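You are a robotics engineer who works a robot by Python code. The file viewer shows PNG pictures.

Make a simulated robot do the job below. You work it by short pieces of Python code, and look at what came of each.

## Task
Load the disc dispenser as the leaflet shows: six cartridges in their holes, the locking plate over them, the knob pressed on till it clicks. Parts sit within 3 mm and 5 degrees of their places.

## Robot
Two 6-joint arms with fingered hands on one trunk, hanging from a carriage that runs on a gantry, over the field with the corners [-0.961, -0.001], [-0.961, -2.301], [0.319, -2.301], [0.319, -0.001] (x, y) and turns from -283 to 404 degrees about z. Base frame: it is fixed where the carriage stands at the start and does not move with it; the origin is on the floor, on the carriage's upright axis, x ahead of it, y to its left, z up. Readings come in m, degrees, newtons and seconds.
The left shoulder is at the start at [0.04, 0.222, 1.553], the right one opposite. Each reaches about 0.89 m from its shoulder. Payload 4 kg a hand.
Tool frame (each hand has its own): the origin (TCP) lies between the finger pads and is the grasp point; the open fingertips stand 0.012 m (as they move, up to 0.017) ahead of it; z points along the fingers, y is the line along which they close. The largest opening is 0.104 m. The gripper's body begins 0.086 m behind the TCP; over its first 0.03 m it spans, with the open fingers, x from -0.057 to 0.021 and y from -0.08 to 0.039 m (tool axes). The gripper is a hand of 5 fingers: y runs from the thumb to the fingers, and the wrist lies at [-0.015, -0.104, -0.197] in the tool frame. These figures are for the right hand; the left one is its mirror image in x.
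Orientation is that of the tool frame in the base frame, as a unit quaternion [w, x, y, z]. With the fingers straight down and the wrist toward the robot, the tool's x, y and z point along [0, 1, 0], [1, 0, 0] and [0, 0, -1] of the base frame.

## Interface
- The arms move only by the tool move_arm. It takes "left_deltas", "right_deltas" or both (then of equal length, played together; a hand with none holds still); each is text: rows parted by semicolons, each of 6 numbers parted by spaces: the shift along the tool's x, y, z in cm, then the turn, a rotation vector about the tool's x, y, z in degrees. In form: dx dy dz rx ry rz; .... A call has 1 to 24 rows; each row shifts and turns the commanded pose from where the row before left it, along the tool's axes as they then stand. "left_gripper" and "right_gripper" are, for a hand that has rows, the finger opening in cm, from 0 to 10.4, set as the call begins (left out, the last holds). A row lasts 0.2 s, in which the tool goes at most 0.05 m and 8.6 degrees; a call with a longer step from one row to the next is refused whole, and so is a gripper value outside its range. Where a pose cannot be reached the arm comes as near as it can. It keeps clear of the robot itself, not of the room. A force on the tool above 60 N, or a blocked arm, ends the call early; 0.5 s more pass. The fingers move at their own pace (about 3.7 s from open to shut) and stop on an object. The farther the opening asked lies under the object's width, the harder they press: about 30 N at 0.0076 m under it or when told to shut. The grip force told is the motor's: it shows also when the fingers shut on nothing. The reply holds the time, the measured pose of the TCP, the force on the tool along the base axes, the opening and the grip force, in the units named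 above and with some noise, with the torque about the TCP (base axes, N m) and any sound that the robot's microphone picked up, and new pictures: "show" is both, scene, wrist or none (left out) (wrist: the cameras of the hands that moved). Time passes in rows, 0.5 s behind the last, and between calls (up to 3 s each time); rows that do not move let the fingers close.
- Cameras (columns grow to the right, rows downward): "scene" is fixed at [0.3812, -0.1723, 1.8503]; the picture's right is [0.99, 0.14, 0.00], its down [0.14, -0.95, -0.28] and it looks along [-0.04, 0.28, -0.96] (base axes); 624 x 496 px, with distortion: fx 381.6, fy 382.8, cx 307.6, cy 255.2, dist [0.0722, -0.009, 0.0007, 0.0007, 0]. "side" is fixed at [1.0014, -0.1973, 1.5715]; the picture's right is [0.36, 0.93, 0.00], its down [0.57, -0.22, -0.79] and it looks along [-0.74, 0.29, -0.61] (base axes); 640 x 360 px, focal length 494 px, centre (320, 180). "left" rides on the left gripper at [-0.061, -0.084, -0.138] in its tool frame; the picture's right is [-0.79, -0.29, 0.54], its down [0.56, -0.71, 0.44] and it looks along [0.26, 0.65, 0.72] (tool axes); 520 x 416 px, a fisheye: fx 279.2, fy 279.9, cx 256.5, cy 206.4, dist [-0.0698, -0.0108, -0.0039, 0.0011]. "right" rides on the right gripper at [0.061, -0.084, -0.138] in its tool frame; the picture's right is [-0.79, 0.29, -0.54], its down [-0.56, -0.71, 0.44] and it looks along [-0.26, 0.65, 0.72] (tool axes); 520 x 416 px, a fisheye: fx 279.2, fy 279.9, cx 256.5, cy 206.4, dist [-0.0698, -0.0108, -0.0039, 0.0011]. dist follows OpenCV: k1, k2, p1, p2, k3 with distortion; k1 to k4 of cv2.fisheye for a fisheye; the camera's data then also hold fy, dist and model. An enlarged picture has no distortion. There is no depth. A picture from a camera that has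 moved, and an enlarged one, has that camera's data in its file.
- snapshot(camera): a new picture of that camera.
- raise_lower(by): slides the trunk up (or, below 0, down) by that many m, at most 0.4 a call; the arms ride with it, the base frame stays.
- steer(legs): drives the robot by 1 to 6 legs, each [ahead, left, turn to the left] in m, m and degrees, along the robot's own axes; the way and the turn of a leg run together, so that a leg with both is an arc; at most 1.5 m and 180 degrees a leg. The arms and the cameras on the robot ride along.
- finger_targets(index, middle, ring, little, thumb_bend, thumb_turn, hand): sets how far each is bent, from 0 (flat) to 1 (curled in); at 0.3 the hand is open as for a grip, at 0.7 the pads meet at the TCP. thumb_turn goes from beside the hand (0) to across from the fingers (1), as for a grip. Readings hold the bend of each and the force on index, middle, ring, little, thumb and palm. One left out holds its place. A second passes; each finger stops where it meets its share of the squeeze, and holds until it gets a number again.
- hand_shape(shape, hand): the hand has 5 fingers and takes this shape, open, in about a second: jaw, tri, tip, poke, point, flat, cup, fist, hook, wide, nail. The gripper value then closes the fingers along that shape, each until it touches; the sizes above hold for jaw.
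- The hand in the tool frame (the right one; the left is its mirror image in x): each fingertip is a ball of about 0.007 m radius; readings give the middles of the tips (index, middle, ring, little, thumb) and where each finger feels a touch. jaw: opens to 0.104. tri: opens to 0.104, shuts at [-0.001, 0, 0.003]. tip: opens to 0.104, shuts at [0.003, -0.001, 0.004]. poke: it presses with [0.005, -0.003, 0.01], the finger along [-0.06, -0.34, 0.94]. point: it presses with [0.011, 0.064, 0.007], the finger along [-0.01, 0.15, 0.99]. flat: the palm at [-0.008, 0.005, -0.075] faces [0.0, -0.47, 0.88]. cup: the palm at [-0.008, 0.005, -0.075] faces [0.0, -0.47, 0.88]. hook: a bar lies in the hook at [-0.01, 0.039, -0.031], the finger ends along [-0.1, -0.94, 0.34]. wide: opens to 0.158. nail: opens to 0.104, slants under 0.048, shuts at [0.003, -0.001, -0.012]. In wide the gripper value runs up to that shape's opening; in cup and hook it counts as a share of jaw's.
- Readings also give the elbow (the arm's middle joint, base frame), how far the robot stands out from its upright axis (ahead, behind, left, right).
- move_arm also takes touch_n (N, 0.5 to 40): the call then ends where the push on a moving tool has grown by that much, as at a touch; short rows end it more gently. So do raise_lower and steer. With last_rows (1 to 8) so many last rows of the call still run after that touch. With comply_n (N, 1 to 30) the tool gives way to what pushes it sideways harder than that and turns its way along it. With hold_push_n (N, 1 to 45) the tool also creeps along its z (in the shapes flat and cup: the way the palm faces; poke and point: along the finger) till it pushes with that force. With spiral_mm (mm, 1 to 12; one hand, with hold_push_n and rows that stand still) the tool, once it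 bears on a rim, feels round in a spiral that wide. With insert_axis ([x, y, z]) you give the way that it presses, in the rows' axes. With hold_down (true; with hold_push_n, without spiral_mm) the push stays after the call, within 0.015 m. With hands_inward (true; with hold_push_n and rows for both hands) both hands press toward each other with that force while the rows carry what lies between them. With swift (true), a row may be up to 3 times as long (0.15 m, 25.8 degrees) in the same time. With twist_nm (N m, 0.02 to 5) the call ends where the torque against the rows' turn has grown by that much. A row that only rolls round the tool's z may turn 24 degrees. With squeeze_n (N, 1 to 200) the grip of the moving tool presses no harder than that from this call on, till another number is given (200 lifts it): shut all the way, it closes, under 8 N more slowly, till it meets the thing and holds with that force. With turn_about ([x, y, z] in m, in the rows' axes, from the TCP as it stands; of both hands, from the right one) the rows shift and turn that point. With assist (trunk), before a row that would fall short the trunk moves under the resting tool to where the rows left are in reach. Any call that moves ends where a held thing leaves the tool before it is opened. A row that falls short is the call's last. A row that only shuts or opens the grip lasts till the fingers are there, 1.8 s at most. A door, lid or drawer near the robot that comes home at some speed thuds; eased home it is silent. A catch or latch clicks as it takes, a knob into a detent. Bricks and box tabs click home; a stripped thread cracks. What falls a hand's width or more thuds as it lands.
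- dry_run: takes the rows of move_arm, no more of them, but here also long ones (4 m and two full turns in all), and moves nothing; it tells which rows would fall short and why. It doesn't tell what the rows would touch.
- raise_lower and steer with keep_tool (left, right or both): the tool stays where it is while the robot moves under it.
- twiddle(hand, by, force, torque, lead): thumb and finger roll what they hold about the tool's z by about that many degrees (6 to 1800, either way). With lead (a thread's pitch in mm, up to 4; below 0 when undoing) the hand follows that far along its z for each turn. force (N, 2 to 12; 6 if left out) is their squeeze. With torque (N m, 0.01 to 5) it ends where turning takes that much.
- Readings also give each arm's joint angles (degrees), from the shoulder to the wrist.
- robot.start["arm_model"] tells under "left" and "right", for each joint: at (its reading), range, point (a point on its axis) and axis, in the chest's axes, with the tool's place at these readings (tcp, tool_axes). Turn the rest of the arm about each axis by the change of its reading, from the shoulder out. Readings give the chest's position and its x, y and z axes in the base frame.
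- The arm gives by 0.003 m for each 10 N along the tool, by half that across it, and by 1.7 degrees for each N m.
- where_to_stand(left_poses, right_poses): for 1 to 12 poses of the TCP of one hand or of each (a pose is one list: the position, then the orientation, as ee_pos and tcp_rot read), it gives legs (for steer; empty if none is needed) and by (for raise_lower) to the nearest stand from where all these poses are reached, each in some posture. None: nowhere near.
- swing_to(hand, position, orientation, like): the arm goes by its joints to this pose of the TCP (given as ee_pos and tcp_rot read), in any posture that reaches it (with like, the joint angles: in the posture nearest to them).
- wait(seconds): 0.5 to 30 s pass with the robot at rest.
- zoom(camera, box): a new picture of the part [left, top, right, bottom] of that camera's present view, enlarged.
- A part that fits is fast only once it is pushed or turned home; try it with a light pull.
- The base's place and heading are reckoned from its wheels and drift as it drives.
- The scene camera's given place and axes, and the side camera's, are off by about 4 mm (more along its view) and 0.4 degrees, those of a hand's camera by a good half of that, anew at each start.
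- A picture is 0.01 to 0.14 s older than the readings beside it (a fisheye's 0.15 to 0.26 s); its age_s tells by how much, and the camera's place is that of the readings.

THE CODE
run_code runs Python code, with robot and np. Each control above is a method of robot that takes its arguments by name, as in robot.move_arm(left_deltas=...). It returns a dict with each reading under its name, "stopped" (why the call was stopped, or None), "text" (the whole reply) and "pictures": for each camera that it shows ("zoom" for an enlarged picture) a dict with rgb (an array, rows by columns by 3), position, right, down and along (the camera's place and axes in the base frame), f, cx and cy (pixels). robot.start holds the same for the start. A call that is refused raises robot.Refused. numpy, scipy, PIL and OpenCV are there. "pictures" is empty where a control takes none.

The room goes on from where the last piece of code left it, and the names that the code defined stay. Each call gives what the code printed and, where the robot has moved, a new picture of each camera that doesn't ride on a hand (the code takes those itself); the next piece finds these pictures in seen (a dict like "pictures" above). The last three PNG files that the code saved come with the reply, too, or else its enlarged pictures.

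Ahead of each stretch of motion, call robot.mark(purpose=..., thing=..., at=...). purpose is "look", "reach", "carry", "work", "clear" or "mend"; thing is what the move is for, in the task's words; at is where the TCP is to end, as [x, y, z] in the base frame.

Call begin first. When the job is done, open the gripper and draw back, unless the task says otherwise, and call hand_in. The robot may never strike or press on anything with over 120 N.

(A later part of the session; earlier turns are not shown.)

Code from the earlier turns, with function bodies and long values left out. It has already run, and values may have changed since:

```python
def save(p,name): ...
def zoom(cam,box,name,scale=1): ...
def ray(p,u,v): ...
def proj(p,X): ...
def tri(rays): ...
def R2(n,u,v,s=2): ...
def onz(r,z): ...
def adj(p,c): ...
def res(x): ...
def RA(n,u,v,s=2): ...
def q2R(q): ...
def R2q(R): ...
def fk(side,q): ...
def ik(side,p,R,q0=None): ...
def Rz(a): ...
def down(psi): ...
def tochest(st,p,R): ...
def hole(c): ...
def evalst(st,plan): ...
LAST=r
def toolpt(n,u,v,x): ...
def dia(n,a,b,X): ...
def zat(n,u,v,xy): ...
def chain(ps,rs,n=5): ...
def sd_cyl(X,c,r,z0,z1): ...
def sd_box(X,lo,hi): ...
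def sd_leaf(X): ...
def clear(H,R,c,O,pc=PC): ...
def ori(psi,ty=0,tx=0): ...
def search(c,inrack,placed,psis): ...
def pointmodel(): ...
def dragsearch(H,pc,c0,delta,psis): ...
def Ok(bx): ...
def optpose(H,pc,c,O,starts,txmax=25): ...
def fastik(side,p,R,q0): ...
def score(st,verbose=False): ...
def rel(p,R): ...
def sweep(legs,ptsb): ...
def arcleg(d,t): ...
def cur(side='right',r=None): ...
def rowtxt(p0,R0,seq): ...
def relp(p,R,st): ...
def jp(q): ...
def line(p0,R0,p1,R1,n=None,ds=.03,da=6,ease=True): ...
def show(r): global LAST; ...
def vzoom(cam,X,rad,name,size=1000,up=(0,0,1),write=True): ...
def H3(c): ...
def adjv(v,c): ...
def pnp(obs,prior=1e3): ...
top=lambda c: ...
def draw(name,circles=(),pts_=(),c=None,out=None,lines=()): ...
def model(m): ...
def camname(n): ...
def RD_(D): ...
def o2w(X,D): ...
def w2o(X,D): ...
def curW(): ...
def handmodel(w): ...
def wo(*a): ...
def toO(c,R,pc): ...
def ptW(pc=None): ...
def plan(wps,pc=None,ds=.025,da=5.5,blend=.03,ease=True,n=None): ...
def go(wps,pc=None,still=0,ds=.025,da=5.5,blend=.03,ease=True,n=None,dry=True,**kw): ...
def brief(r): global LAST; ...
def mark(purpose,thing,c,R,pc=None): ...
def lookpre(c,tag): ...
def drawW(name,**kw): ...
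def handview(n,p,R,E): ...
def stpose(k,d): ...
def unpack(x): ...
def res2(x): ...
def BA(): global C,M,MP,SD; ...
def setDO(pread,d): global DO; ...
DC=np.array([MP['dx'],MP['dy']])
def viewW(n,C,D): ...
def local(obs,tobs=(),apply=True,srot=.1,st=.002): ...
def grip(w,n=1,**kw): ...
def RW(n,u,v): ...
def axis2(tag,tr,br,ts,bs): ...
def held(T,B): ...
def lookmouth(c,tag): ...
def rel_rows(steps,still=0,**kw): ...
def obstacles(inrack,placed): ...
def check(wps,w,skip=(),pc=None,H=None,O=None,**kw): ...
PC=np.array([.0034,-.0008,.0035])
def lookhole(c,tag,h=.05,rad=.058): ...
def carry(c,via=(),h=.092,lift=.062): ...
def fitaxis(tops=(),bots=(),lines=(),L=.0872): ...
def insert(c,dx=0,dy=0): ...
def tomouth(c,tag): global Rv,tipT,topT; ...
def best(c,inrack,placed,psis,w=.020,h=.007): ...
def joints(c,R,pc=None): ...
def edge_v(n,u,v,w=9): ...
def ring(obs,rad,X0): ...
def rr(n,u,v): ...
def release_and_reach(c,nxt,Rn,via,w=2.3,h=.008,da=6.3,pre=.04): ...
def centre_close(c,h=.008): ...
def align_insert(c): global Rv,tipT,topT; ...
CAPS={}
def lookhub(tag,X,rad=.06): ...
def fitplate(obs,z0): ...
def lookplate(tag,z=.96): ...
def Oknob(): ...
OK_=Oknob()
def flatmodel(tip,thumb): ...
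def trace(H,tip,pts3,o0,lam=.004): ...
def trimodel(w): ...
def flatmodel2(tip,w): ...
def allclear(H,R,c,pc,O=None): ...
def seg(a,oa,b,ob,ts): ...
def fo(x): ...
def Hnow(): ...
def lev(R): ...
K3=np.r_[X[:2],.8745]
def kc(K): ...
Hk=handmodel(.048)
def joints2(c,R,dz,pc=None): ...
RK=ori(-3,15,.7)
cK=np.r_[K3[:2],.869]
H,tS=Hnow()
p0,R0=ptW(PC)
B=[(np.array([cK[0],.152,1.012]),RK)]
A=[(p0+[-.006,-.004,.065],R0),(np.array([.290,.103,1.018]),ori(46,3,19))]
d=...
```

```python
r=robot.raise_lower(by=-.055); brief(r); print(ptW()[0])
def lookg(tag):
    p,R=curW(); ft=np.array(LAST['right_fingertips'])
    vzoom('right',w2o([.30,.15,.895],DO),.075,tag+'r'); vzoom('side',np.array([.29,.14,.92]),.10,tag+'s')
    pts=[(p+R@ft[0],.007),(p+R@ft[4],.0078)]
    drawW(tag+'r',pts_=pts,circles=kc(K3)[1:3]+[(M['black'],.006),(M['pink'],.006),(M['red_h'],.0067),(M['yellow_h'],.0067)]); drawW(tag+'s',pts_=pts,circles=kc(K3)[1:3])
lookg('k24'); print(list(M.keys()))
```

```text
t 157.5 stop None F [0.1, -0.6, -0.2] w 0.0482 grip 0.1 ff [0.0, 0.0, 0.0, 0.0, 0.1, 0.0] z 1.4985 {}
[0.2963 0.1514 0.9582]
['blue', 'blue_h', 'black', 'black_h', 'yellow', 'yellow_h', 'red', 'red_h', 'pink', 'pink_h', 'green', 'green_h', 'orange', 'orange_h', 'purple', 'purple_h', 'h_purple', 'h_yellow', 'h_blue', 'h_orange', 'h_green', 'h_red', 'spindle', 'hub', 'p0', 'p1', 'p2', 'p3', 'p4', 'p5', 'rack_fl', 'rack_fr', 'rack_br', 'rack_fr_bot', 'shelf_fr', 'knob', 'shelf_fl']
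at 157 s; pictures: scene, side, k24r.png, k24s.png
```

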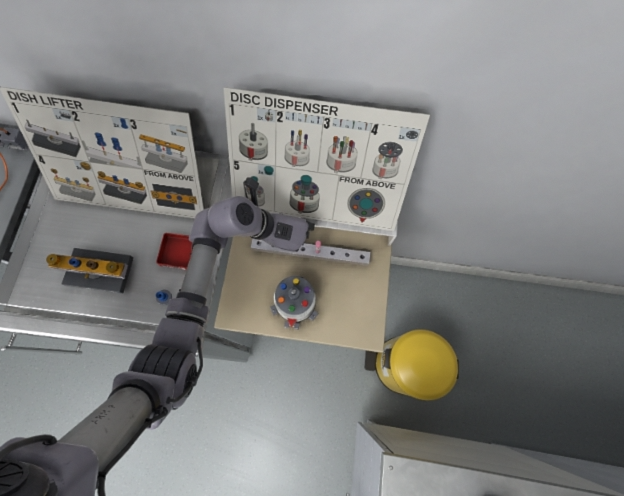

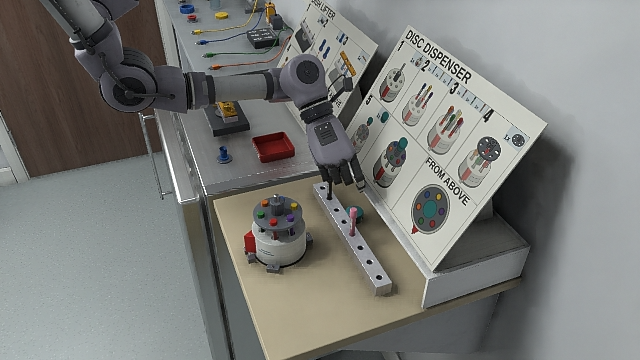

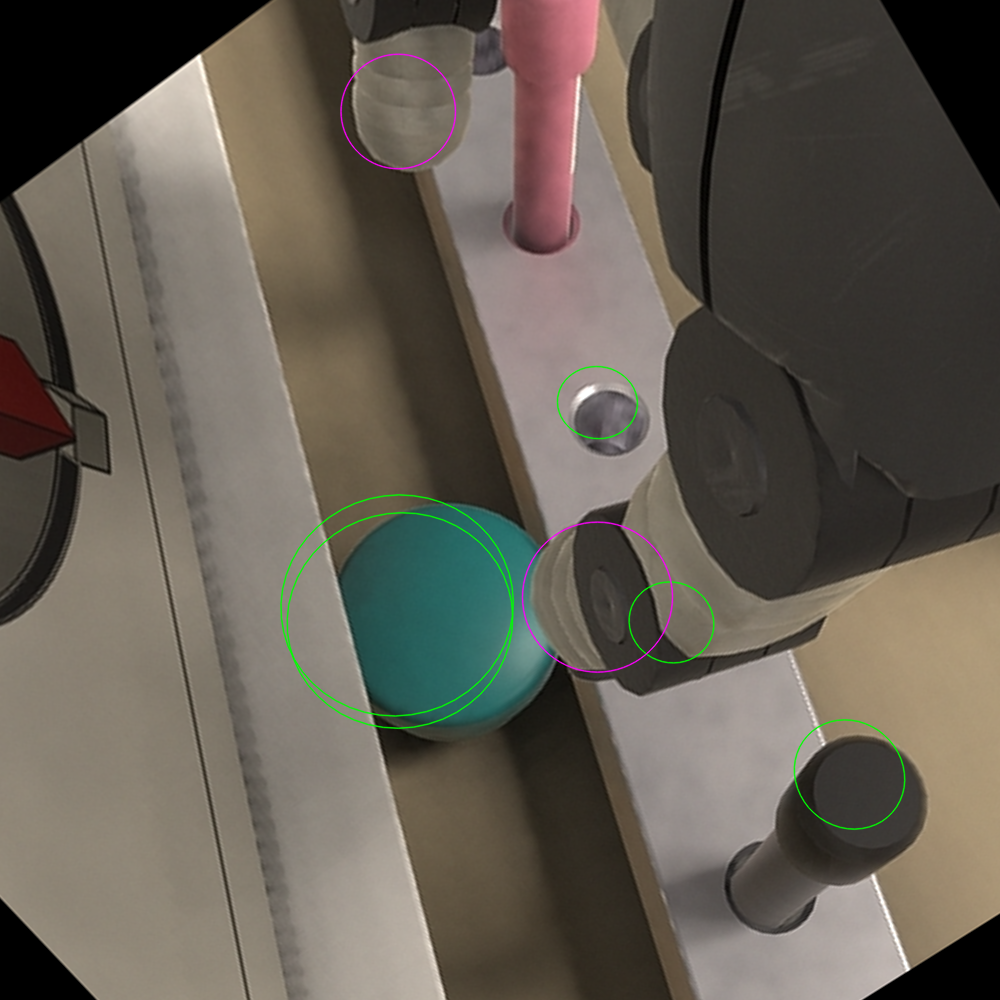

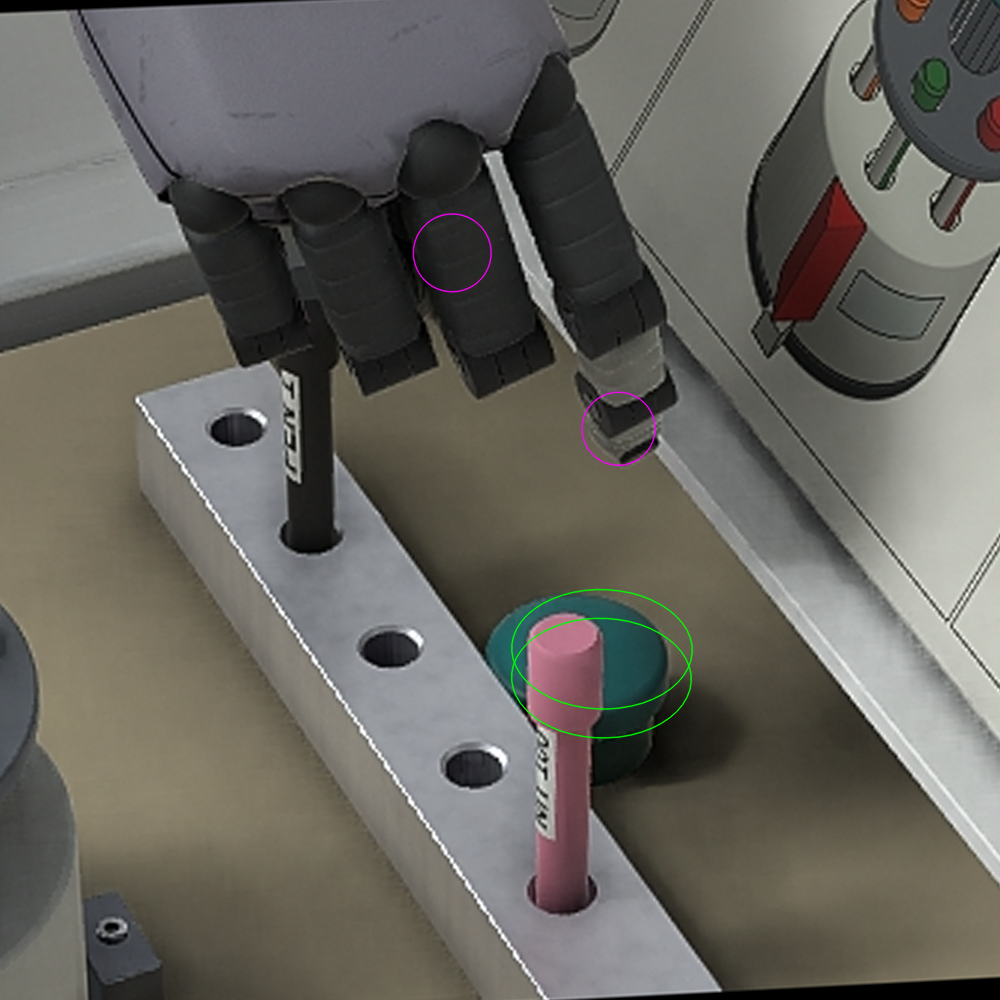

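```python
local([('k24r',610,419,'red_h'),('k24r',541,222,'pink_h'),('k24r',868,797,'black'),('k24r',770,887,'black_h')])
X,e=tri([RW('k24s',577,653),RW('k24r',451,617)]); print(X,e,onz(RW('k24s',577,653),.8725), onz(RW('k24r',451,617),.8725))
K4=np.r_[X[:2],.8745]
drawW('k24r',circles=kc(K4)+[(M['black'],.006),(M['pink_h'],.0067),(M['red_h'],.0067),(M['black_h'],.0067)]); drawW('k24s',circles=kc(K4)+[(M['black'],.006),(M['pink_h'],.0067),(M['red_h'],.0067),(M['black_h'],.0067),(M['blue_h'],.0067),(M['yellow_h'],.0067)])
c=np.r_[K4[:2],.869]
print(optpose(Hk,PC,c,OK_,[(0,12,0),(-8,12,0)],txmax=1))
for o in [(-3,15,.7),(-4,12,.5),(-4,10,.5),(-6,12,.5),(-5,11,.5)]:
    print(o,lev(ori(*o)),allclear(Hk,ori(*o),c,PC),joints(c,ori(*o)))
```

```text
local shift mm [2.8207 1.3263 1.2801] deg [ 0.0076 -0.0502 -0.0661] res [-0.3 -0.2  1.  -0.3  0.1  0.3 -0.8 -0.1]
offset now [-0.794  -0.1268 -0.9004] [-0.1649 -0.0335  0.3641]
[0.2962 0.1618 0.8725] [0.6, 0.6] [0.2964 0.1623 0.8725] [0.296  0.1612 0.8725]
[(9.3, [-6, 11, 1], 'rack', 'thumb'), (9.3, [-6, 11, 1], 'rack', 'thumb')]
(-3, 15, 0.7) -0.1 [(3.6, 'black', 'thumb'), (6.7, 'rack', 'thumb'), (10.5, 'table', 'thumb'), (14.7, 'shelf', 'index'), (18.4, 'pink', 'middle')] (array([ 22.,  -1.,  41., -46., -59., 121.]), np.float64(0.0))
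(-4, 12, 0.5) -0.3 [(7.1, 'black', 'thumb'), (7.9, 'rack', 'thumb'), (10.6, 'table', 'thumb'), (11.5, 'shelf', 'thumb'), (18.2, 'leaf', 'cam'), (19.3, 'pink', 'middle')] (array([ 24.,  -1.,  38., -45., -61., 120.]), np.float64(0.0))
(-4, 10, 0.5) -0.5 [(8.3, 'rack', 'thumb'), (9.5, 'black', 'thumb'), (9.6, 'shelf', 'thumb'), (10.7, 'table', 'thumb'), (13.2, 'leaf', 'cam'), (19.6, 'pink', 'middle')] (array([ 26.,  -1.,  36., -44., -62., 118.]), np.float64(0.0))
(-6, 12, 0.5) -0.3 [(8.0, 'black', 'thumb'), (9.1, 'rack', 'thumb'), (10.0, 'shelf', 'thumb'), (10.6, 'table', 'thumb'), (15.8, 'leaf', 'cam'), (20.3, 'pink', 'middle')] (array([ 25.,  -1.,  36., -45., -62., 122.]), np.float64(0.0))
(-5, 11, 0.5) -0.4 [(8.7, 'rack', 'thumb'), (8.8, 'black', 'thumb'), (9.8, 'shelf', 'thumb'), (10.6, 'table', 'thumb'), (14.5, 'leaf', 'cam'), (19.9, 'pink', 'middle')] (array([ 26.,  -1.,  36., -44., -62., 120.]), np.float64(0.0))
at 157 s; pictures: k24r.png, k24s.png
```

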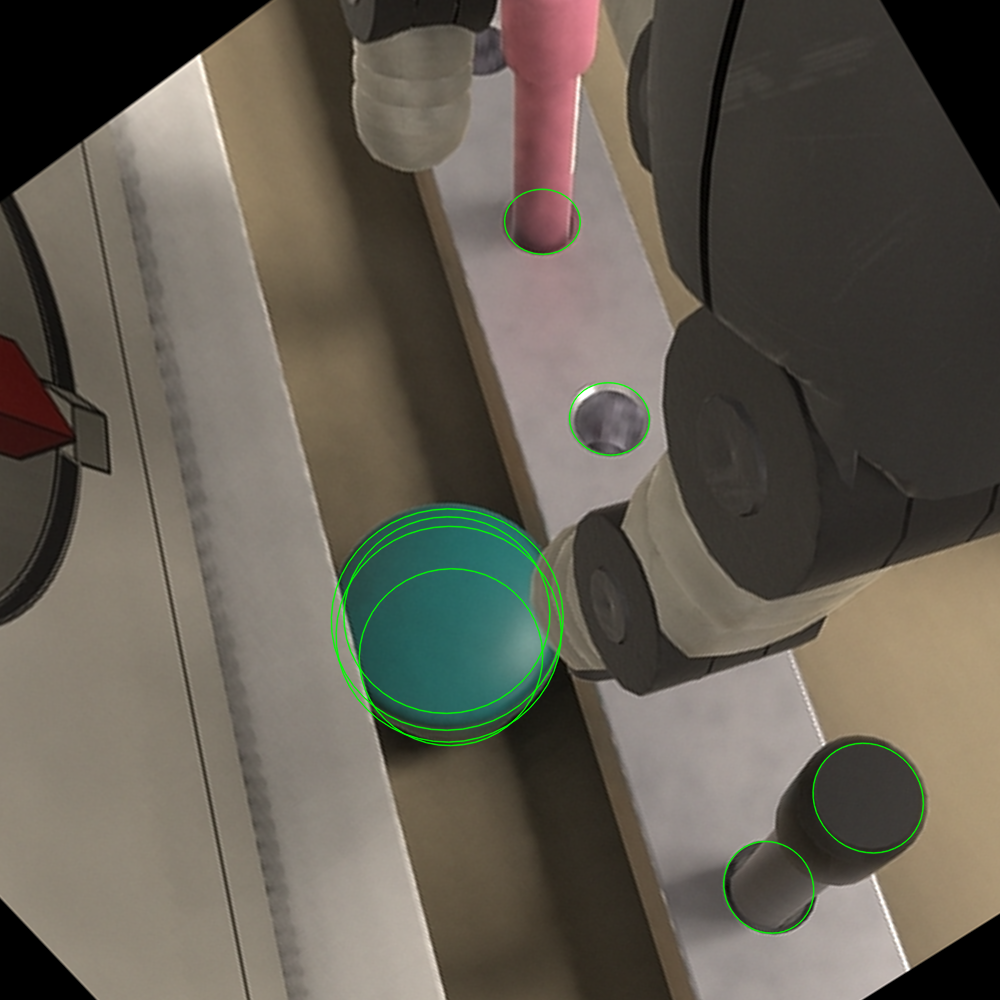

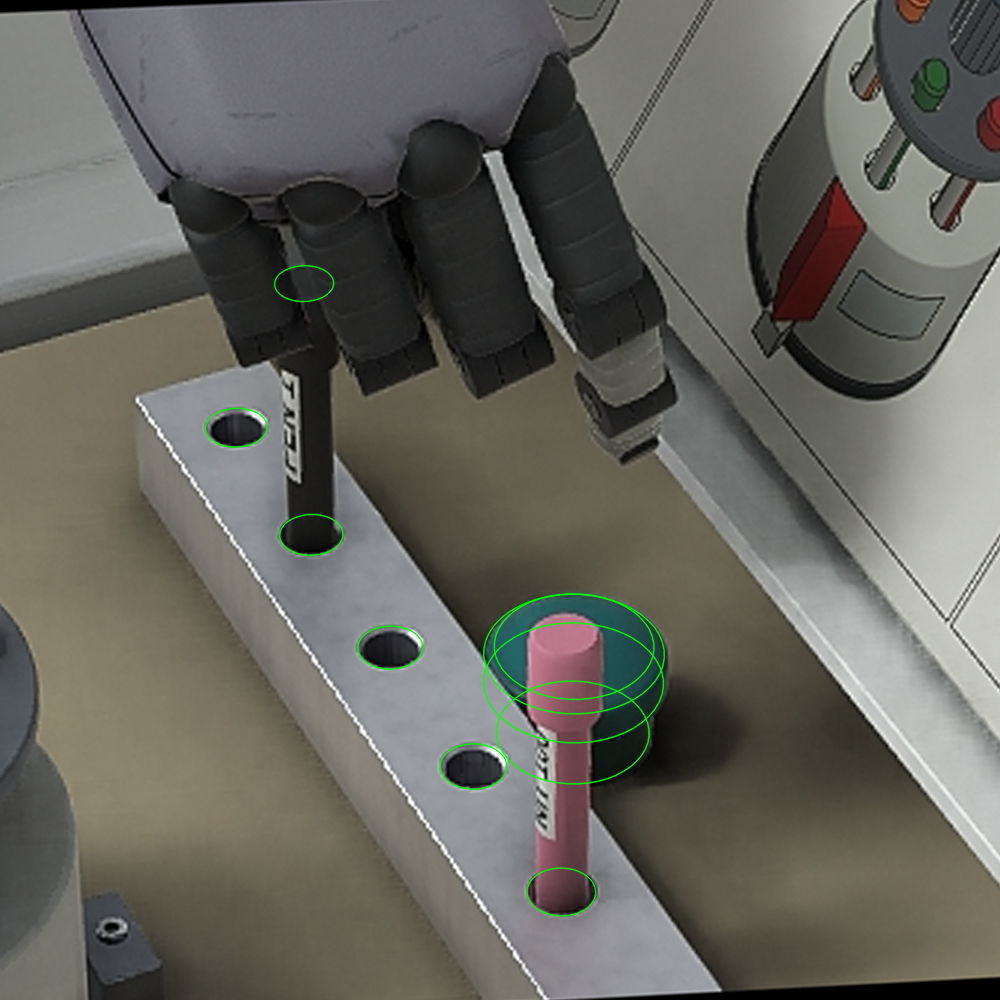

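```python
RK=ori(-5,11,.3); cK=np.array([.2964,.1617,.8692])
W=[(np.array([cK[0],.1565,.925]),RK),(np.array([cK[0],.161,.888]),RK)]
d=check(W,.048,H=Hk,O=OK_); print(allclear(Hk,RK,W[-1][0],PC))
if d>.0065:
    mark('reach','knob',cK,RK)
    go(W,n=6,still=2)
    p,R=curW(); ft=np.array(LAST['right_fingertips']); print(ft[[0,4]])
    vzoom('right',w2o([.30,.15,.885],DO),.06,'k25r'); vzoom('side',np.array([.29,.14,.91]),.09,'k25s')
    pts=[(p+R@ft[0],.007),(p+R@ft[4],.0078)]
    drawW('k25r',pts_=pts,circles=kc(K4)[1:3]+[(M['black'],.006),(M['pink_h'],.0067),(M['red_h'],.0067),(M['yellow_h'],.0067)]); drawW('k25s',pts_=pts,circles=kc(K4)[1:3])
```

```text
min clearance 9.7 mm at 59/60 ('black', 'thumb') end 9.7
[(9.7, 'black', 'thumb'), (10.1, 'shelf', 'thumb'), (13.9, 'rack', 'thumb'), (20.4, 'leaf', 'thumb'), (20.5, 'pink', 'middle')]
t 159.2 stop None F [-0.3, 0.2, 0.7] w 0.0482 grip 0.0 ff [0.0, 0.0, 0.0, 0.0, 0.1, 0.0] z 1.4985 {'left_mean force': [0.03, 0.26, 0.2], 'right_mean force': [-0.12, 0.14, 0.0]}
   at [0.2956 0.1611 0.8884] err mm [-0.8  0.1  0.4] deg [0.2  0.15 0.2 ]
[[ 0.0082  0.0305  0.0048]
 [-0.0002 -0.0333  0.0035]]
at 159 s; pictures: scene, side, k25r.png, k25s.png
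```

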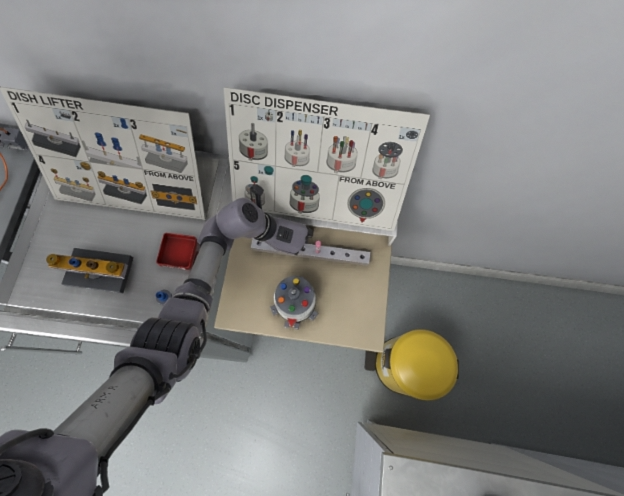

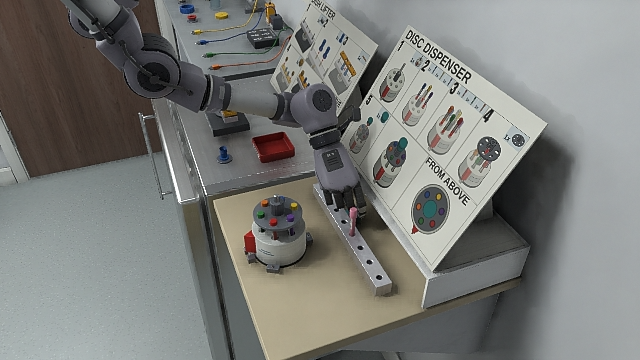

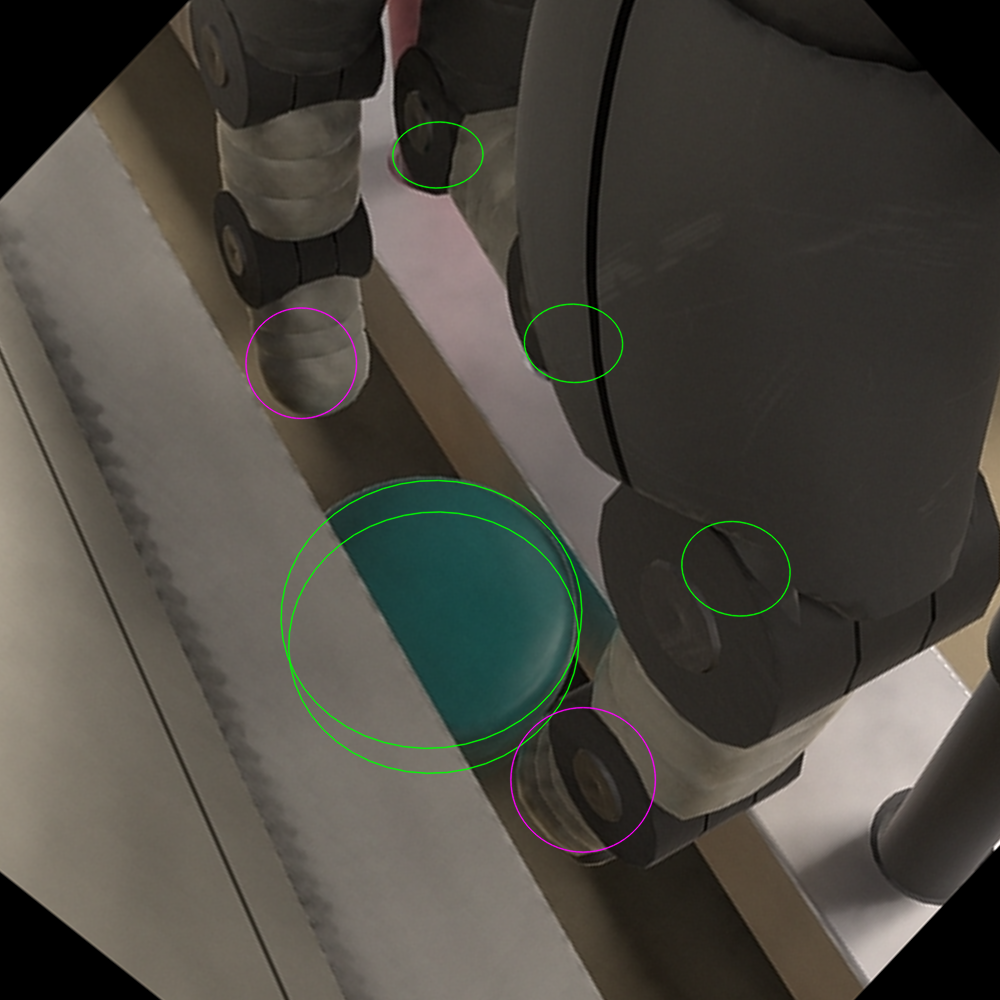

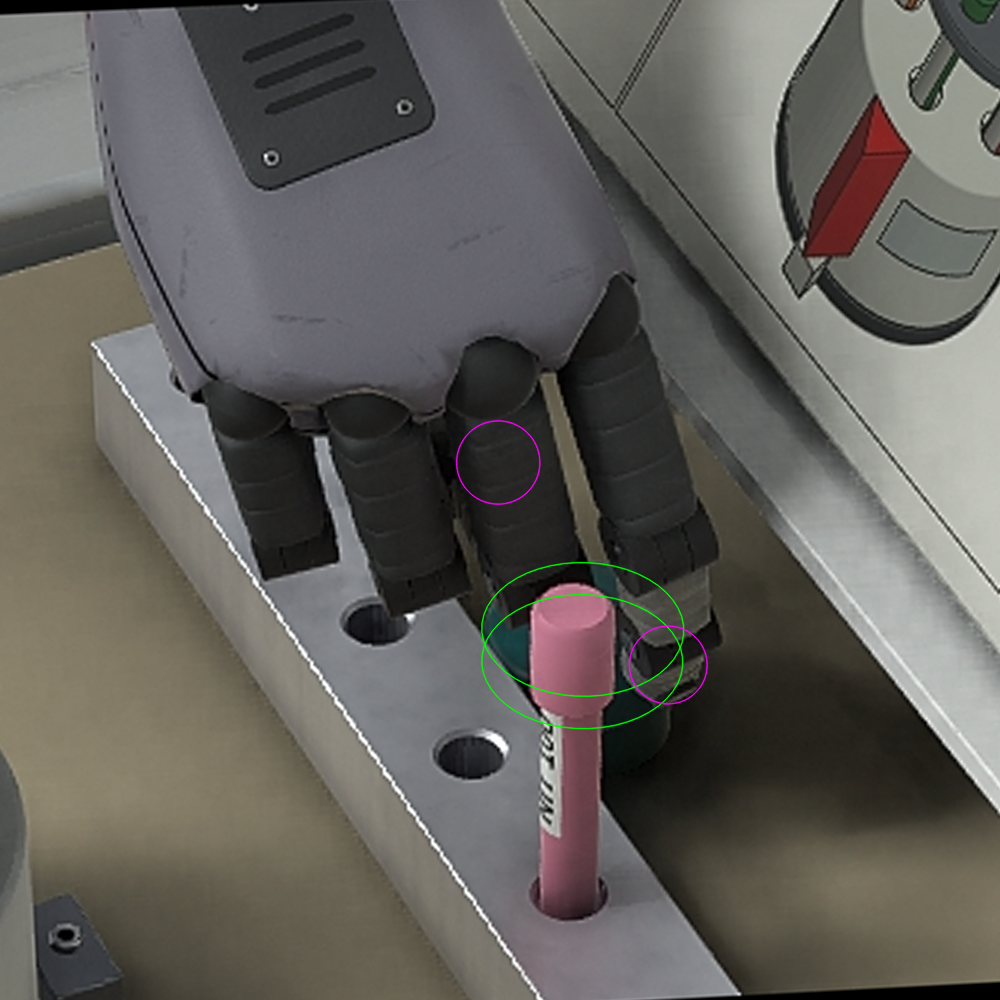

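```python
cK=np.array([.2968,.1618,.8693])
go([(cK,RK)],n=3)
r=grip(0,squeeze_n=14)
print(r['right_touch'],r['right_bend'])
def lookh(tag,X):
    p,R=curW(); ft=np.array(LAST['right_fingertips'])
    vzoom('right',w2o(X,DO),.05,tag+'r'); vzoom('side',np.array(X),.07,tag+'s')
lookh('k26',[.297,.16,.875])
drawW('k26r',circles=kc(K4)[1:3])
```

```text
t 160.2 stop None F [0.1, -1.1, -0.7] w 0.0482 grip 0.0 ff [0.0, 0.1, 0.0, 0.0, 0.1, 0.1] z 1.4985 {}
   at [0.2983 0.1601 0.8685] err mm [ 1.5 -1.7 -0.8] deg [-0.46 -0.09 -0.39]
t 161.7 stop None F [0.1, 0.9, 0.7] w 0.0325 grip 14.3 ff [11.5, 0.0, 0.0, 0.0, 11.5, 0.0] z 1.4985 {'left_mean force': [0.01, -0.08, -0.01], 'right_mean force': [0.01, 0.07, 0.45], 'right_touch': [[0.0076, 0.0172, 0.0038], None, None, None, [0.0001, -0.019, 0.0028]]}
   tips [0.0072, 0.0207, 0.0044] [-0.001, -0.0237, 0.0031]
[[0.0076, 0.0172, 0.0038], None, None, None, [0.0001, -0.019, 0.0028]] [0.59, 0.97, 0.99, 0.99, 0.57, 1.0]
at 162 s; pictures: scene, side, k26s.png, k26r.png
```

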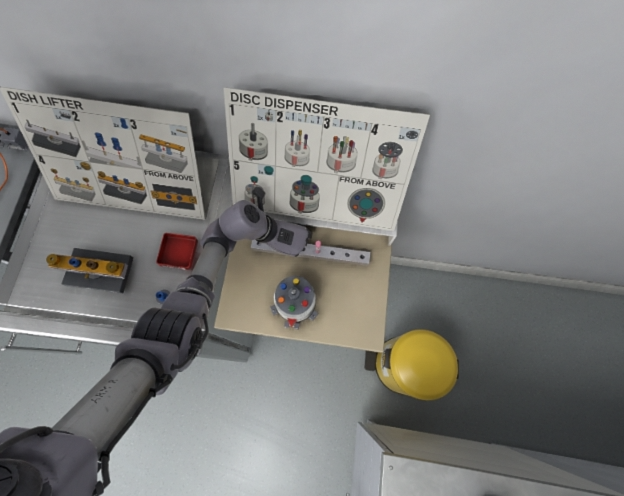

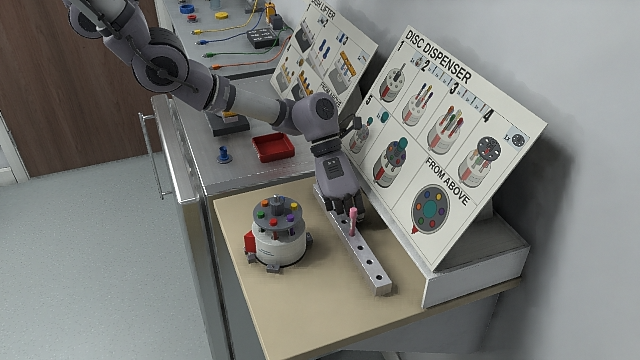

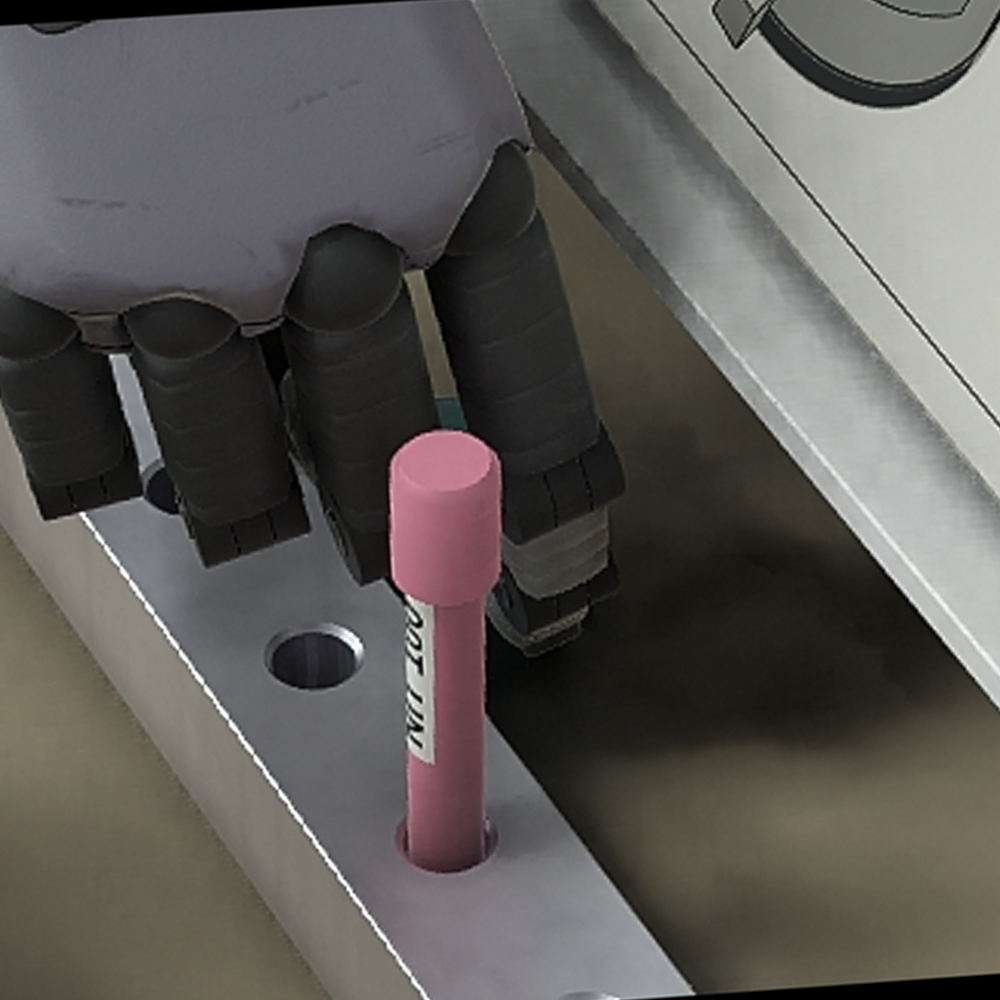

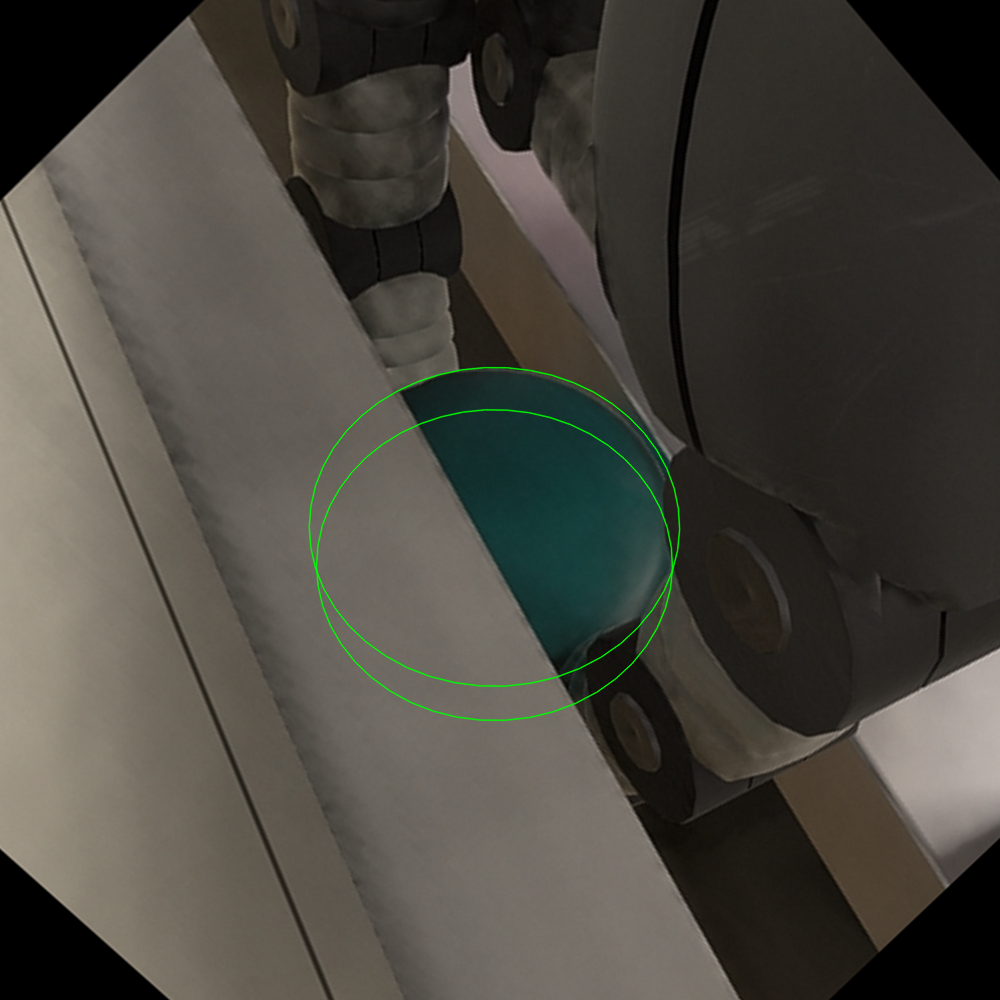

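```python
PK=np.array([.00385,-.0009,.0033]); ZK=RK.T@np.array([0,0,1.])
ex=RK.T@np.array([1.,0,0]); ey=RK.T@np.array([0,1.,0])
S,lab=handmodel(.034); th=np.linspace(0,2*np.pi,24,endpoint=False)
KS=[np.r_[PK+ZK*h+(ex*np.cos(a)+ey*np.sin(a))*rr,s] for a in th for h,rr,s in [(.003,.0167,.002),(-.003,.0167,.002),(-.0165,.014,.002),(-.01,.014,.002)]]
HK=(np.r_[S,KS],list(lab)+['knob']*len(KS))
c0,R0=ptW(PK); print(c0)
off=c0-np.array([.2966,.1620,.8693]); print(off)
RD=ori(30,11,.3)
W=[(c0+[.001,.001,.028],RK),(c0+[.005,-.0095,.046],RK),(c0+[.007,-.018,.105],RK),(np.array([.312,.08,1.035]),ori(10,11,.3)),(np.r_[DC[:2],1.030],RD)]
O2={k:v for k,v in OK_.items() if k!='table'}
for c,R in plan(W,PK,blend=.03,n=18): print(np.round(c,4),allclear(HK,R,c,PK,O2)[:3])
print(joints(*W[-1],PK),joints(np.r_[DC[:2],.99],RD,PK))
print(allclear(handmodel(.05),RD,np.r_[DC[:2],.992],PK))
```

```text
[0.2972 0.1627 0.8691]
[ 0.0006  0.0007 -0.0002]
[0.2976 0.1631 0.8805] [(2.2, 'rack', 'knob'), (8.5, 'shelf', 'thumb'), (11.4, 'black', 'thumb')]
[0.2985 0.1625 0.8956] [(4.8, 'rack', 'knob'), (9.1, 'shelf', 'thumb'), (13.6, 'black', 'thumb')]
[0.3014 0.1553 0.9125] [(7.6, 'shelf', 'knob'), (13.4, 'black', 'thumb'), (15.6, 'pink', 'middle')]
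[0.3028 0.1505 0.9337] [(8.8, 'shelf', 'knob'), (17.8, 'black', 'thumb'), (18.8, 'leaf', 'knob')]
[0.3037 0.1467 0.957 ] [(18.6, 'shelf', 'knob')]
[0.3046 0.1409 0.9749] []
[0.3056 0.1328 0.9853] []
[0.3067 0.1238 0.9938] []
[0.3078 0.1146 1.0024] []
[0.3089 0.1055 1.011 ] []
[0.31   0.0965 1.0195] []
[0.3111 0.0877 1.0276] []
[0.3126 0.074  1.0326] []
[0.3146 0.0542 1.0336] []
[0.3169 0.0323 1.0324] []
[0.3188 0.0134 1.0314] [(23.8, 'spindle', 'knob')]
[ 0.3204 -0.0019  1.0306] [(21.8, 'spindle', 'knob')]
[ 0.3216 -0.0133  1.03  ] [(23.2, 'spindle', 'knob')]
(array([-20.,  15., 119., -16., -75.,  72.]), np.float64(0.0001)) (array([-20.,  13., 112., -19., -68.,  73.]), np.float64(0.0002))
[(18.6, 'hub', 'thumb'), (19.3, 'spindle', 'thumb')]
at 162 s; pictures: none, as the robot has not moved
```

```python
Ps=[c0+np.array(d) for d in [(.0003,.0005,.006),(.0007,.001,.015),(.0012,.0005,.025),(.003,-.004,.034),(.005,-.0095,.044),(.006,-.013,.058),(.007,-.017,.078),(.008,-.024,.101)]]+[np.array(p) for p in [(.307,.124,.993),(.309,.104,1.013),(.312,.08,1.027),(.315,.053,1.033),(.318,.027,1.033),(.320,.005,1.032),(.3212,-.008,1.031),(DC[0],DC[1],1.030)]]
ps=[-5]*7+[-3,1,6,11,16,21,25,28,30]
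path=[(p,ori(s,11,.3)) for p,s in zip(Ps,ps)]
print([allclear(HK,R,c,PK,O2)[:1] for c,R in path])
txt=rowtxt(*cur(),[toO(c,R,PK) for c,R in path])+'; 0 0 0 0 0 0'*2
d=robot.dry_run(right_deltas=txt); print(d['text'])
if 'short' not in d['text']:
    mark('carry','knob',np.r_[DC[:2],.992],RD,PK)
    r=robot.move_arm(right_deltas=txt); brief(r); print(ptW(PK)[0])
    vzoom('right',w2o(np.r_[DC[:2],.985],DO),.07,'k27r'); vzoom('side',np.r_[DC[:2],.995],.06,'k27s')
    p,R=curW(); c=p+R@PK
    print(CAPS)
```

```text
[[(-3.8, 'pink', 'palm')], [(-2.0, 'shelf', 'index')], [(-3.1, 'shelf', 'index')], [(0.2, 'shelf', 'index')], [(2.3, 'pink', 'ring')], [(6.4, 'pink', 'ring')], [(14.2, 'shelf', 'knob')], [], [], [], [], [], [], [(21.7, 'spindle', 'knob')], [(20.3, 'spindle', 'knob')], [(19.9, 'spindle', 'knob')]]
every row is in reach
right fingertips at the last pose, as now bent (base frame): [[0.33, 0.007, 1.03], [0.35, -0.034, 1.077], [0.363, -0.045, 1.078], [0.376, -0.056, 1.077], [0.314, -0.036, 1.028]]
Traceback (most recent call last):
  File "code116", line 9, in <module>
    r=robot.move_arm(right_deltas=txt); brief(r); print(ptW(PK)[0])
Refused: row 1 steps farther than a row can; nothing moved
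at 162 s; pictures: scene, side
```

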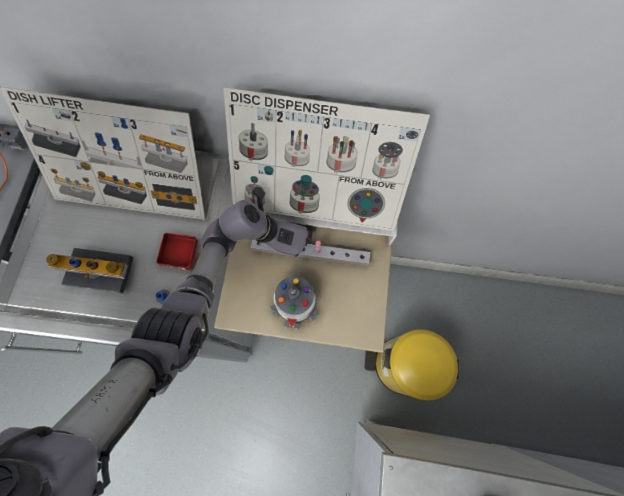

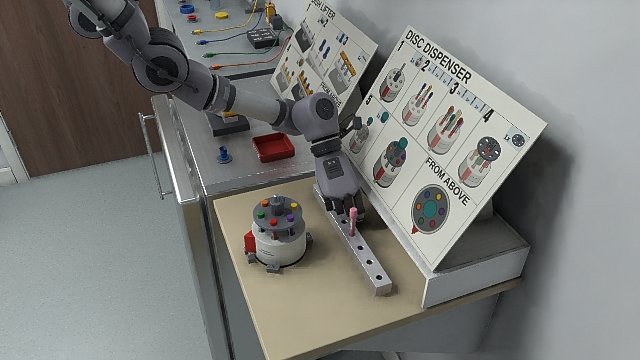

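```python
print(RK); print(ori(-5,11,.3)); print(curW()[1]); print(path[0]); print(txt[:200]); print(ps,len(Ps))
```

```text
[[ 0.0865  0.9962  0.0115]
 [ 0.9778 -0.0872  0.1905]
 [ 0.1908 -0.0052 -0.9816]]
[[-0.3892  0.9058 -0.1674]
 [ 0.8416  0.4235  0.3353]
 [ 0.3746 -0.0104 -0.9271]]
[[ 0.0917  0.9957  0.0129]
 [ 0.9785 -0.0925  0.1841]
 [ 0.1845 -0.0042 -0.9828]]
(array([0.2975, 0.1632, 0.8751]), array([[-0.3892,  0.9058, -0.1674],
       [ 0.8416,  0.4235,  0.3353],
       [ 0.3746, -0.0104, -0.9271]]))
0.2153 0.2541 -0.4774 8.8744 10.8787 -29.0914; 0.3636 0.0481 -0.8243 0.0000 0.0000 0.0000; 0.3131 0.0137 -0.9523 0.0000 0.0000 0.0000; -0.1116 -0.0369 -1.0154 0.0000 0.0000 0.0000; -0.1661 -0.0621 -1.
[-5, -5, -5, -5, -5, -5, -5, -3, 1, 6, 11, 16, 21, 25, 28, 30] 16
at 162 s; pictures: none, as the robot has not moved
```

```python
RD=np.array([[0,1,0],[1,0,0],[0,0,-1.]]).T
print(np.abs(ori(-5,11,.3)-RK).max())
RSP=ori(30,11,.3)
import types,dis
G=globals(); used={}
def names(co):
    s={i.argval for i in dis.get_instructions(co) if i.opname in('LOAD_GLOBAL','LOAD_NAME')}
    for k in co.co_consts:
        if isinstance(k,types.CodeType): s|=names(k)
    return s
fs=[(k,v) for k,v in list(G.items()) if isinstance(v,types.FunctionType) and v.__globals__ is G]+[('OK_'+k,v) for k,v in OK_.items() if isinstance(v,types.FunctionType)]
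for k_,v_ in fs:
    for n_ in names(v_.__code__):
        if n_ in G and not isinstance(G[n_],(types.FunctionType,types.ModuleType,type)): used.setdefault(n_,[]).append(k_)
print(used)
path=[(p,ori(s,11,.3)) for p,s in zip(Ps,ps)]
print([allclear(HK,R,c,PK,O2)[:1] for c,R in path])
txt=rowtxt(*cur(),[toO(c,R,PK) for c,R in path])+'; 0 0 0 0 0 0'*2
print(txt.replace('; ','\n'))
print(robot.dry_run(right_deltas=txt)['text'])
```

```text
0.0
{'robot': ['zoom', 'show', 'vzoom', 'go', 'brief', 'mark', 'grip', 'rel_rows', 'align_insert'], 'Z': ['zoom', 'R2', 'res', 'RA', 'vzoom', 'pnp', 'draw', 'camname', 'viewW', 'res2', 'drawW', 'handview', 'local', 'edge_v'], 'camof': ['res', 'RA', 'camname'], 'cams': ['res', 'unpack', 'res2', 'BA'], 'sig': ['res', 'res2'], 'pts': ['res'], 'C': ['RA', 'BA', 'drawW', 'local', 'RW', 'fitaxis', 'ring', 'fitplate'], 'AM': ['fk', 'ik', 'fastik'], 'IDX': ['ik', 'evalst', 'fastik', 'score', 'joints', 'joints2'], 'RD': ['down'], 'DC': ['hole', 'obstacles', 'Ok', 'fitplate', 'lookplate', 'Oknob', 'OK_body', 'OK_spindle', 'OK_hub', 'OK_plate', 'OK_caps'], 'ALPHA': ['hole', 'Ok', 'model', 'lookhole'], 'P': ['evalst', 'BA'], 'RR_': ['toolpt'], 'pR_': ['toolpt'], 'M': ['obstacles', 'best', 'BA', 'lookpre', 'local', 'lookhole', 'lookmouth', 'carry', 'insert', 'release_and_reach', 'centre_close', 'tomouth', 'align_insert', 'lookhub', 'lookplate', 'Oknob', 'lookk', 'lookg', 'OK_black', 'OK_pink'], 'CT': ['obstacles', 'search', 'best'], 'RX': ['search', 'top'], 'Hc': ['search'], 'O': ['dragsearch'], 'poses': ['score'], 'rg': ['score'], 'UP': ['best', 'lookpre', 'lookhole', 'held', 'lookmouth', 'carry', 'fitaxis', 'release_and_reach', 'centre_close', 'tomouth', 'align_insert'], 'ST': ['rel'], 'LAST': ['cur', 'lookpre', 'carry', 'joints', 'lookhub', 'lookk',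 'Hnow', 'joints2', 'lookg', 'lookh'], 'CH': ['jp'], 'ZT': ['H3'], 'order': ['model'], 'PIV': ['o2w', 'w2o', 'setDO'], 'PAR0': ['unpack', 'BA'], 'FREE': ['unpack', 'BA'], 'STN': ['res2'], 'TOBS': ['res2', 'BA'], 'OBS': ['res2', 'BA'], 'MP': ['BA'], 'SD': ['BA'], 'STP': ['BA', 'stpose'], 'DO': ['curW', 'toO', 'lookpre', 'drawW', 'local', 'lookhole', 'RW', 'lookmouth', 'fitaxis', 'ring', 'lookhub', 'fitplate', 'lookplate', 'lookk', 'lookg', 'lookh'], 'al': ['wo'], 'PC': ['ptW', 'plan', 'go', 'mark', 'check', 'carry', 'joints', 'joints2'], 'E0R': ['handview'], 'E0p': ['handview'], 'PLACED': ['lookhole', 'check', 'carry', 'release_and_reach'], 'topT': ['lookmouth'], 'tipT': ['lookmouth', 'insert', 'tomouth', 'align_insert'], 'INRACK': ['check', 'carry'], 'T': ['tomouth', 'align_insert'], 'B': ['tomouth', 'align_insert'], 'Rv': ['tomouth', 'align_insert'], 'HUB': ['lookhub'], 'PL': ['fitplate'], 'CAPS': ['lookplate'], 'OK_': ['trace', 'allclear', 'seg'], 'H': ['seg'], 'tip': ['seg', 'lookk'], 'oS': ['fo'], 'cS': ['fo'], 'cE': ['fo'], 'OC': ['fo'], 'KT': ['lookk'], 'K3': ['lookg']}
[[(2.0, 'rack', 'knob')], [(4.8, 'rack', 'knob')], [(4.9, 'rack', 'knob')], [(8.9, 'rack', 'knob')], [(8.6, 'shelf', 'knob')], [(9.5, 'shelf', 'knob')], [(16.3, 'shelf', 'knob')], [], [], [], [], [], [], [(23.5, 'spindle', 'knob')], [(22.8, 'spindle', 'knob')], [(23.2, 'spindle', 'knob')]]
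0.1607 0.0253 -0.5775 0.1144 0.3664 -0.2932
0.2241 0.0308 -0.8735 0.0000 0.0000 0.0000
0.1462 0.0489 -0.9906 0.0000 0.0000 0.0000
-0.2527 0.2138 -0.9671 0.0000 0.0000 0.0000
-0.3297 0.2419 -1.0841 0.0000 0.0000 0.0000
-0.0664 0.1228 -1.4398 0.0000 0.0000 0.0000
-0.0009 0.1240 -2.0383 0.0000 0.0000 0.0000
-0.2335 0.1639 -2.3894 0.3816 -0.0105 -1.9632
-0.9839 0.2754 -2.5215 0.7632 -0.0209 -3.9265
-1.5751 0.1927 -2.3447 0.9540 -0.0262 -4.9081
-2.0971 0.0782 -1.8343 0.9540 -0.0262 -4.9081
-2.5341 -0.1858 -1.1028 0.9540 -0.0262 -4.9081
-2.5255 -0.3902 -0.4888 0.9540 -0.0262 -4.9081
-2.0988 -0.5706 -0.3031 0.7632 -0.0209 -3.9265
-1.2205 -0.4172 -0.1332 0.5724 -0.0157 -2.9448
-0.4878 -0.2000 0.0081 0.3816 -0.0105 -1.9632
0 0 0 0 0 0
0 0 0 0 0 0
every row is in reach
right fingertips at the last pose, as now bent (base frame): [[0.339, 0.0, 1.029], [0.331, -0.037, 1.082], [0.337, -0.053, 1.087], [0.343, -0.069, 1.089], [0.304, -0.03, 1.029]]
at 162 s; pictures: scene, side
```

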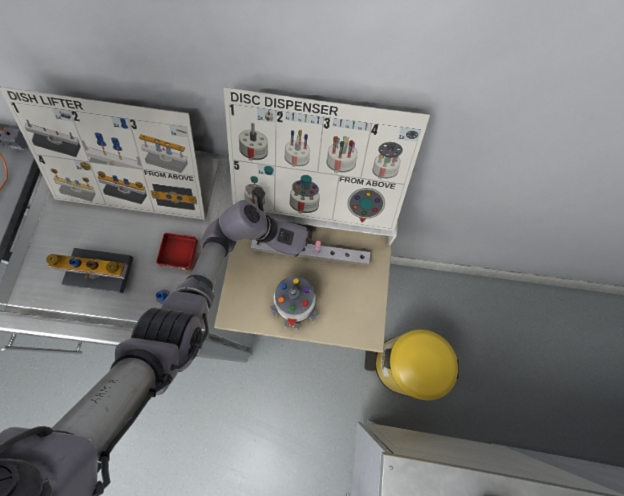

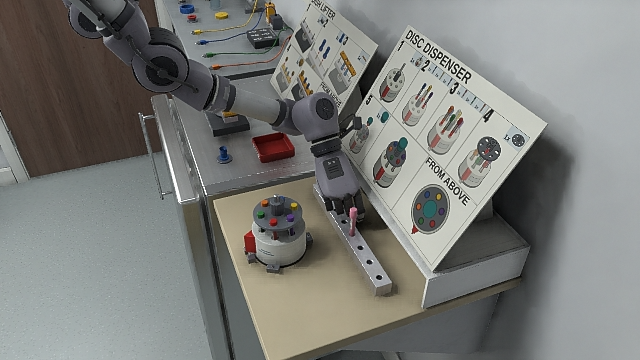

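```python
mark('carry','knob',np.r_[DC[:2],.992],RSP,PK)
r=robot.move_arm(right_deltas=txt); brief(r); print(ptW(PK)[0],r['right_joint angles'])
print(CAPS)
def knobc():
    p,R=curW(); c=p+R@PK; return np.r_[c[:2],c[2]+.0052]
def looks(tag):
    vzoom('right',w2o(np.r_[DC[:2],.985],DO),.07,tag+'r'); vzoom('side',np.r_[DC[:2],.995],.06,tag+'s'); draws(tag)
def draws(tag):
    cs=kc(knobc())[1:]+[(np.array(v),.006) for v in (CAPS.values() if isinstance(CAPS,dict) else CAPS)]+[(M['spindle'],.004)]
    drawW(tag+'r',circles=cs); drawW(tag+'s',circles=cs)
looks('k27')
```

```text
t 165.4 stop None F [-0.1, -0.2, -0.3] w 0.0322 grip 13.9 ff [12.3, 0.0, 0.0, 0.0, 12.2, 0.0] z 1.4985 {'left_mean force': [0.09, -0.04, 0.66], 'right_mean force': [-0.16, 0.23, -0.12], 'right_touch': [[0.0069, 0.0176, 0.0045], None, None, None, [0.0016, -0.019, 0.0042]]}
[ 0.3207 -0.0133  1.0292] [-19.6, 14.1, 0.0, 119.2, -17.0, -74.8, 71.4]
{'yellow': array([0.3212, 0.0198, 0.9562]), 'purple': array([0.3504, 0.0034, 0.9562]), 'red': array([ 0.3501, -0.0295,  0.9562]), 'green': array([ 0.3213, -0.0453,  0.9562]), 'orange': array([ 0.2932, -0.0294,  0.9562]), 'blue': array([0.2931, 0.0034, 0.9562])}
at 165 s; pictures: scene, side, k27r.png, k27s.png
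```

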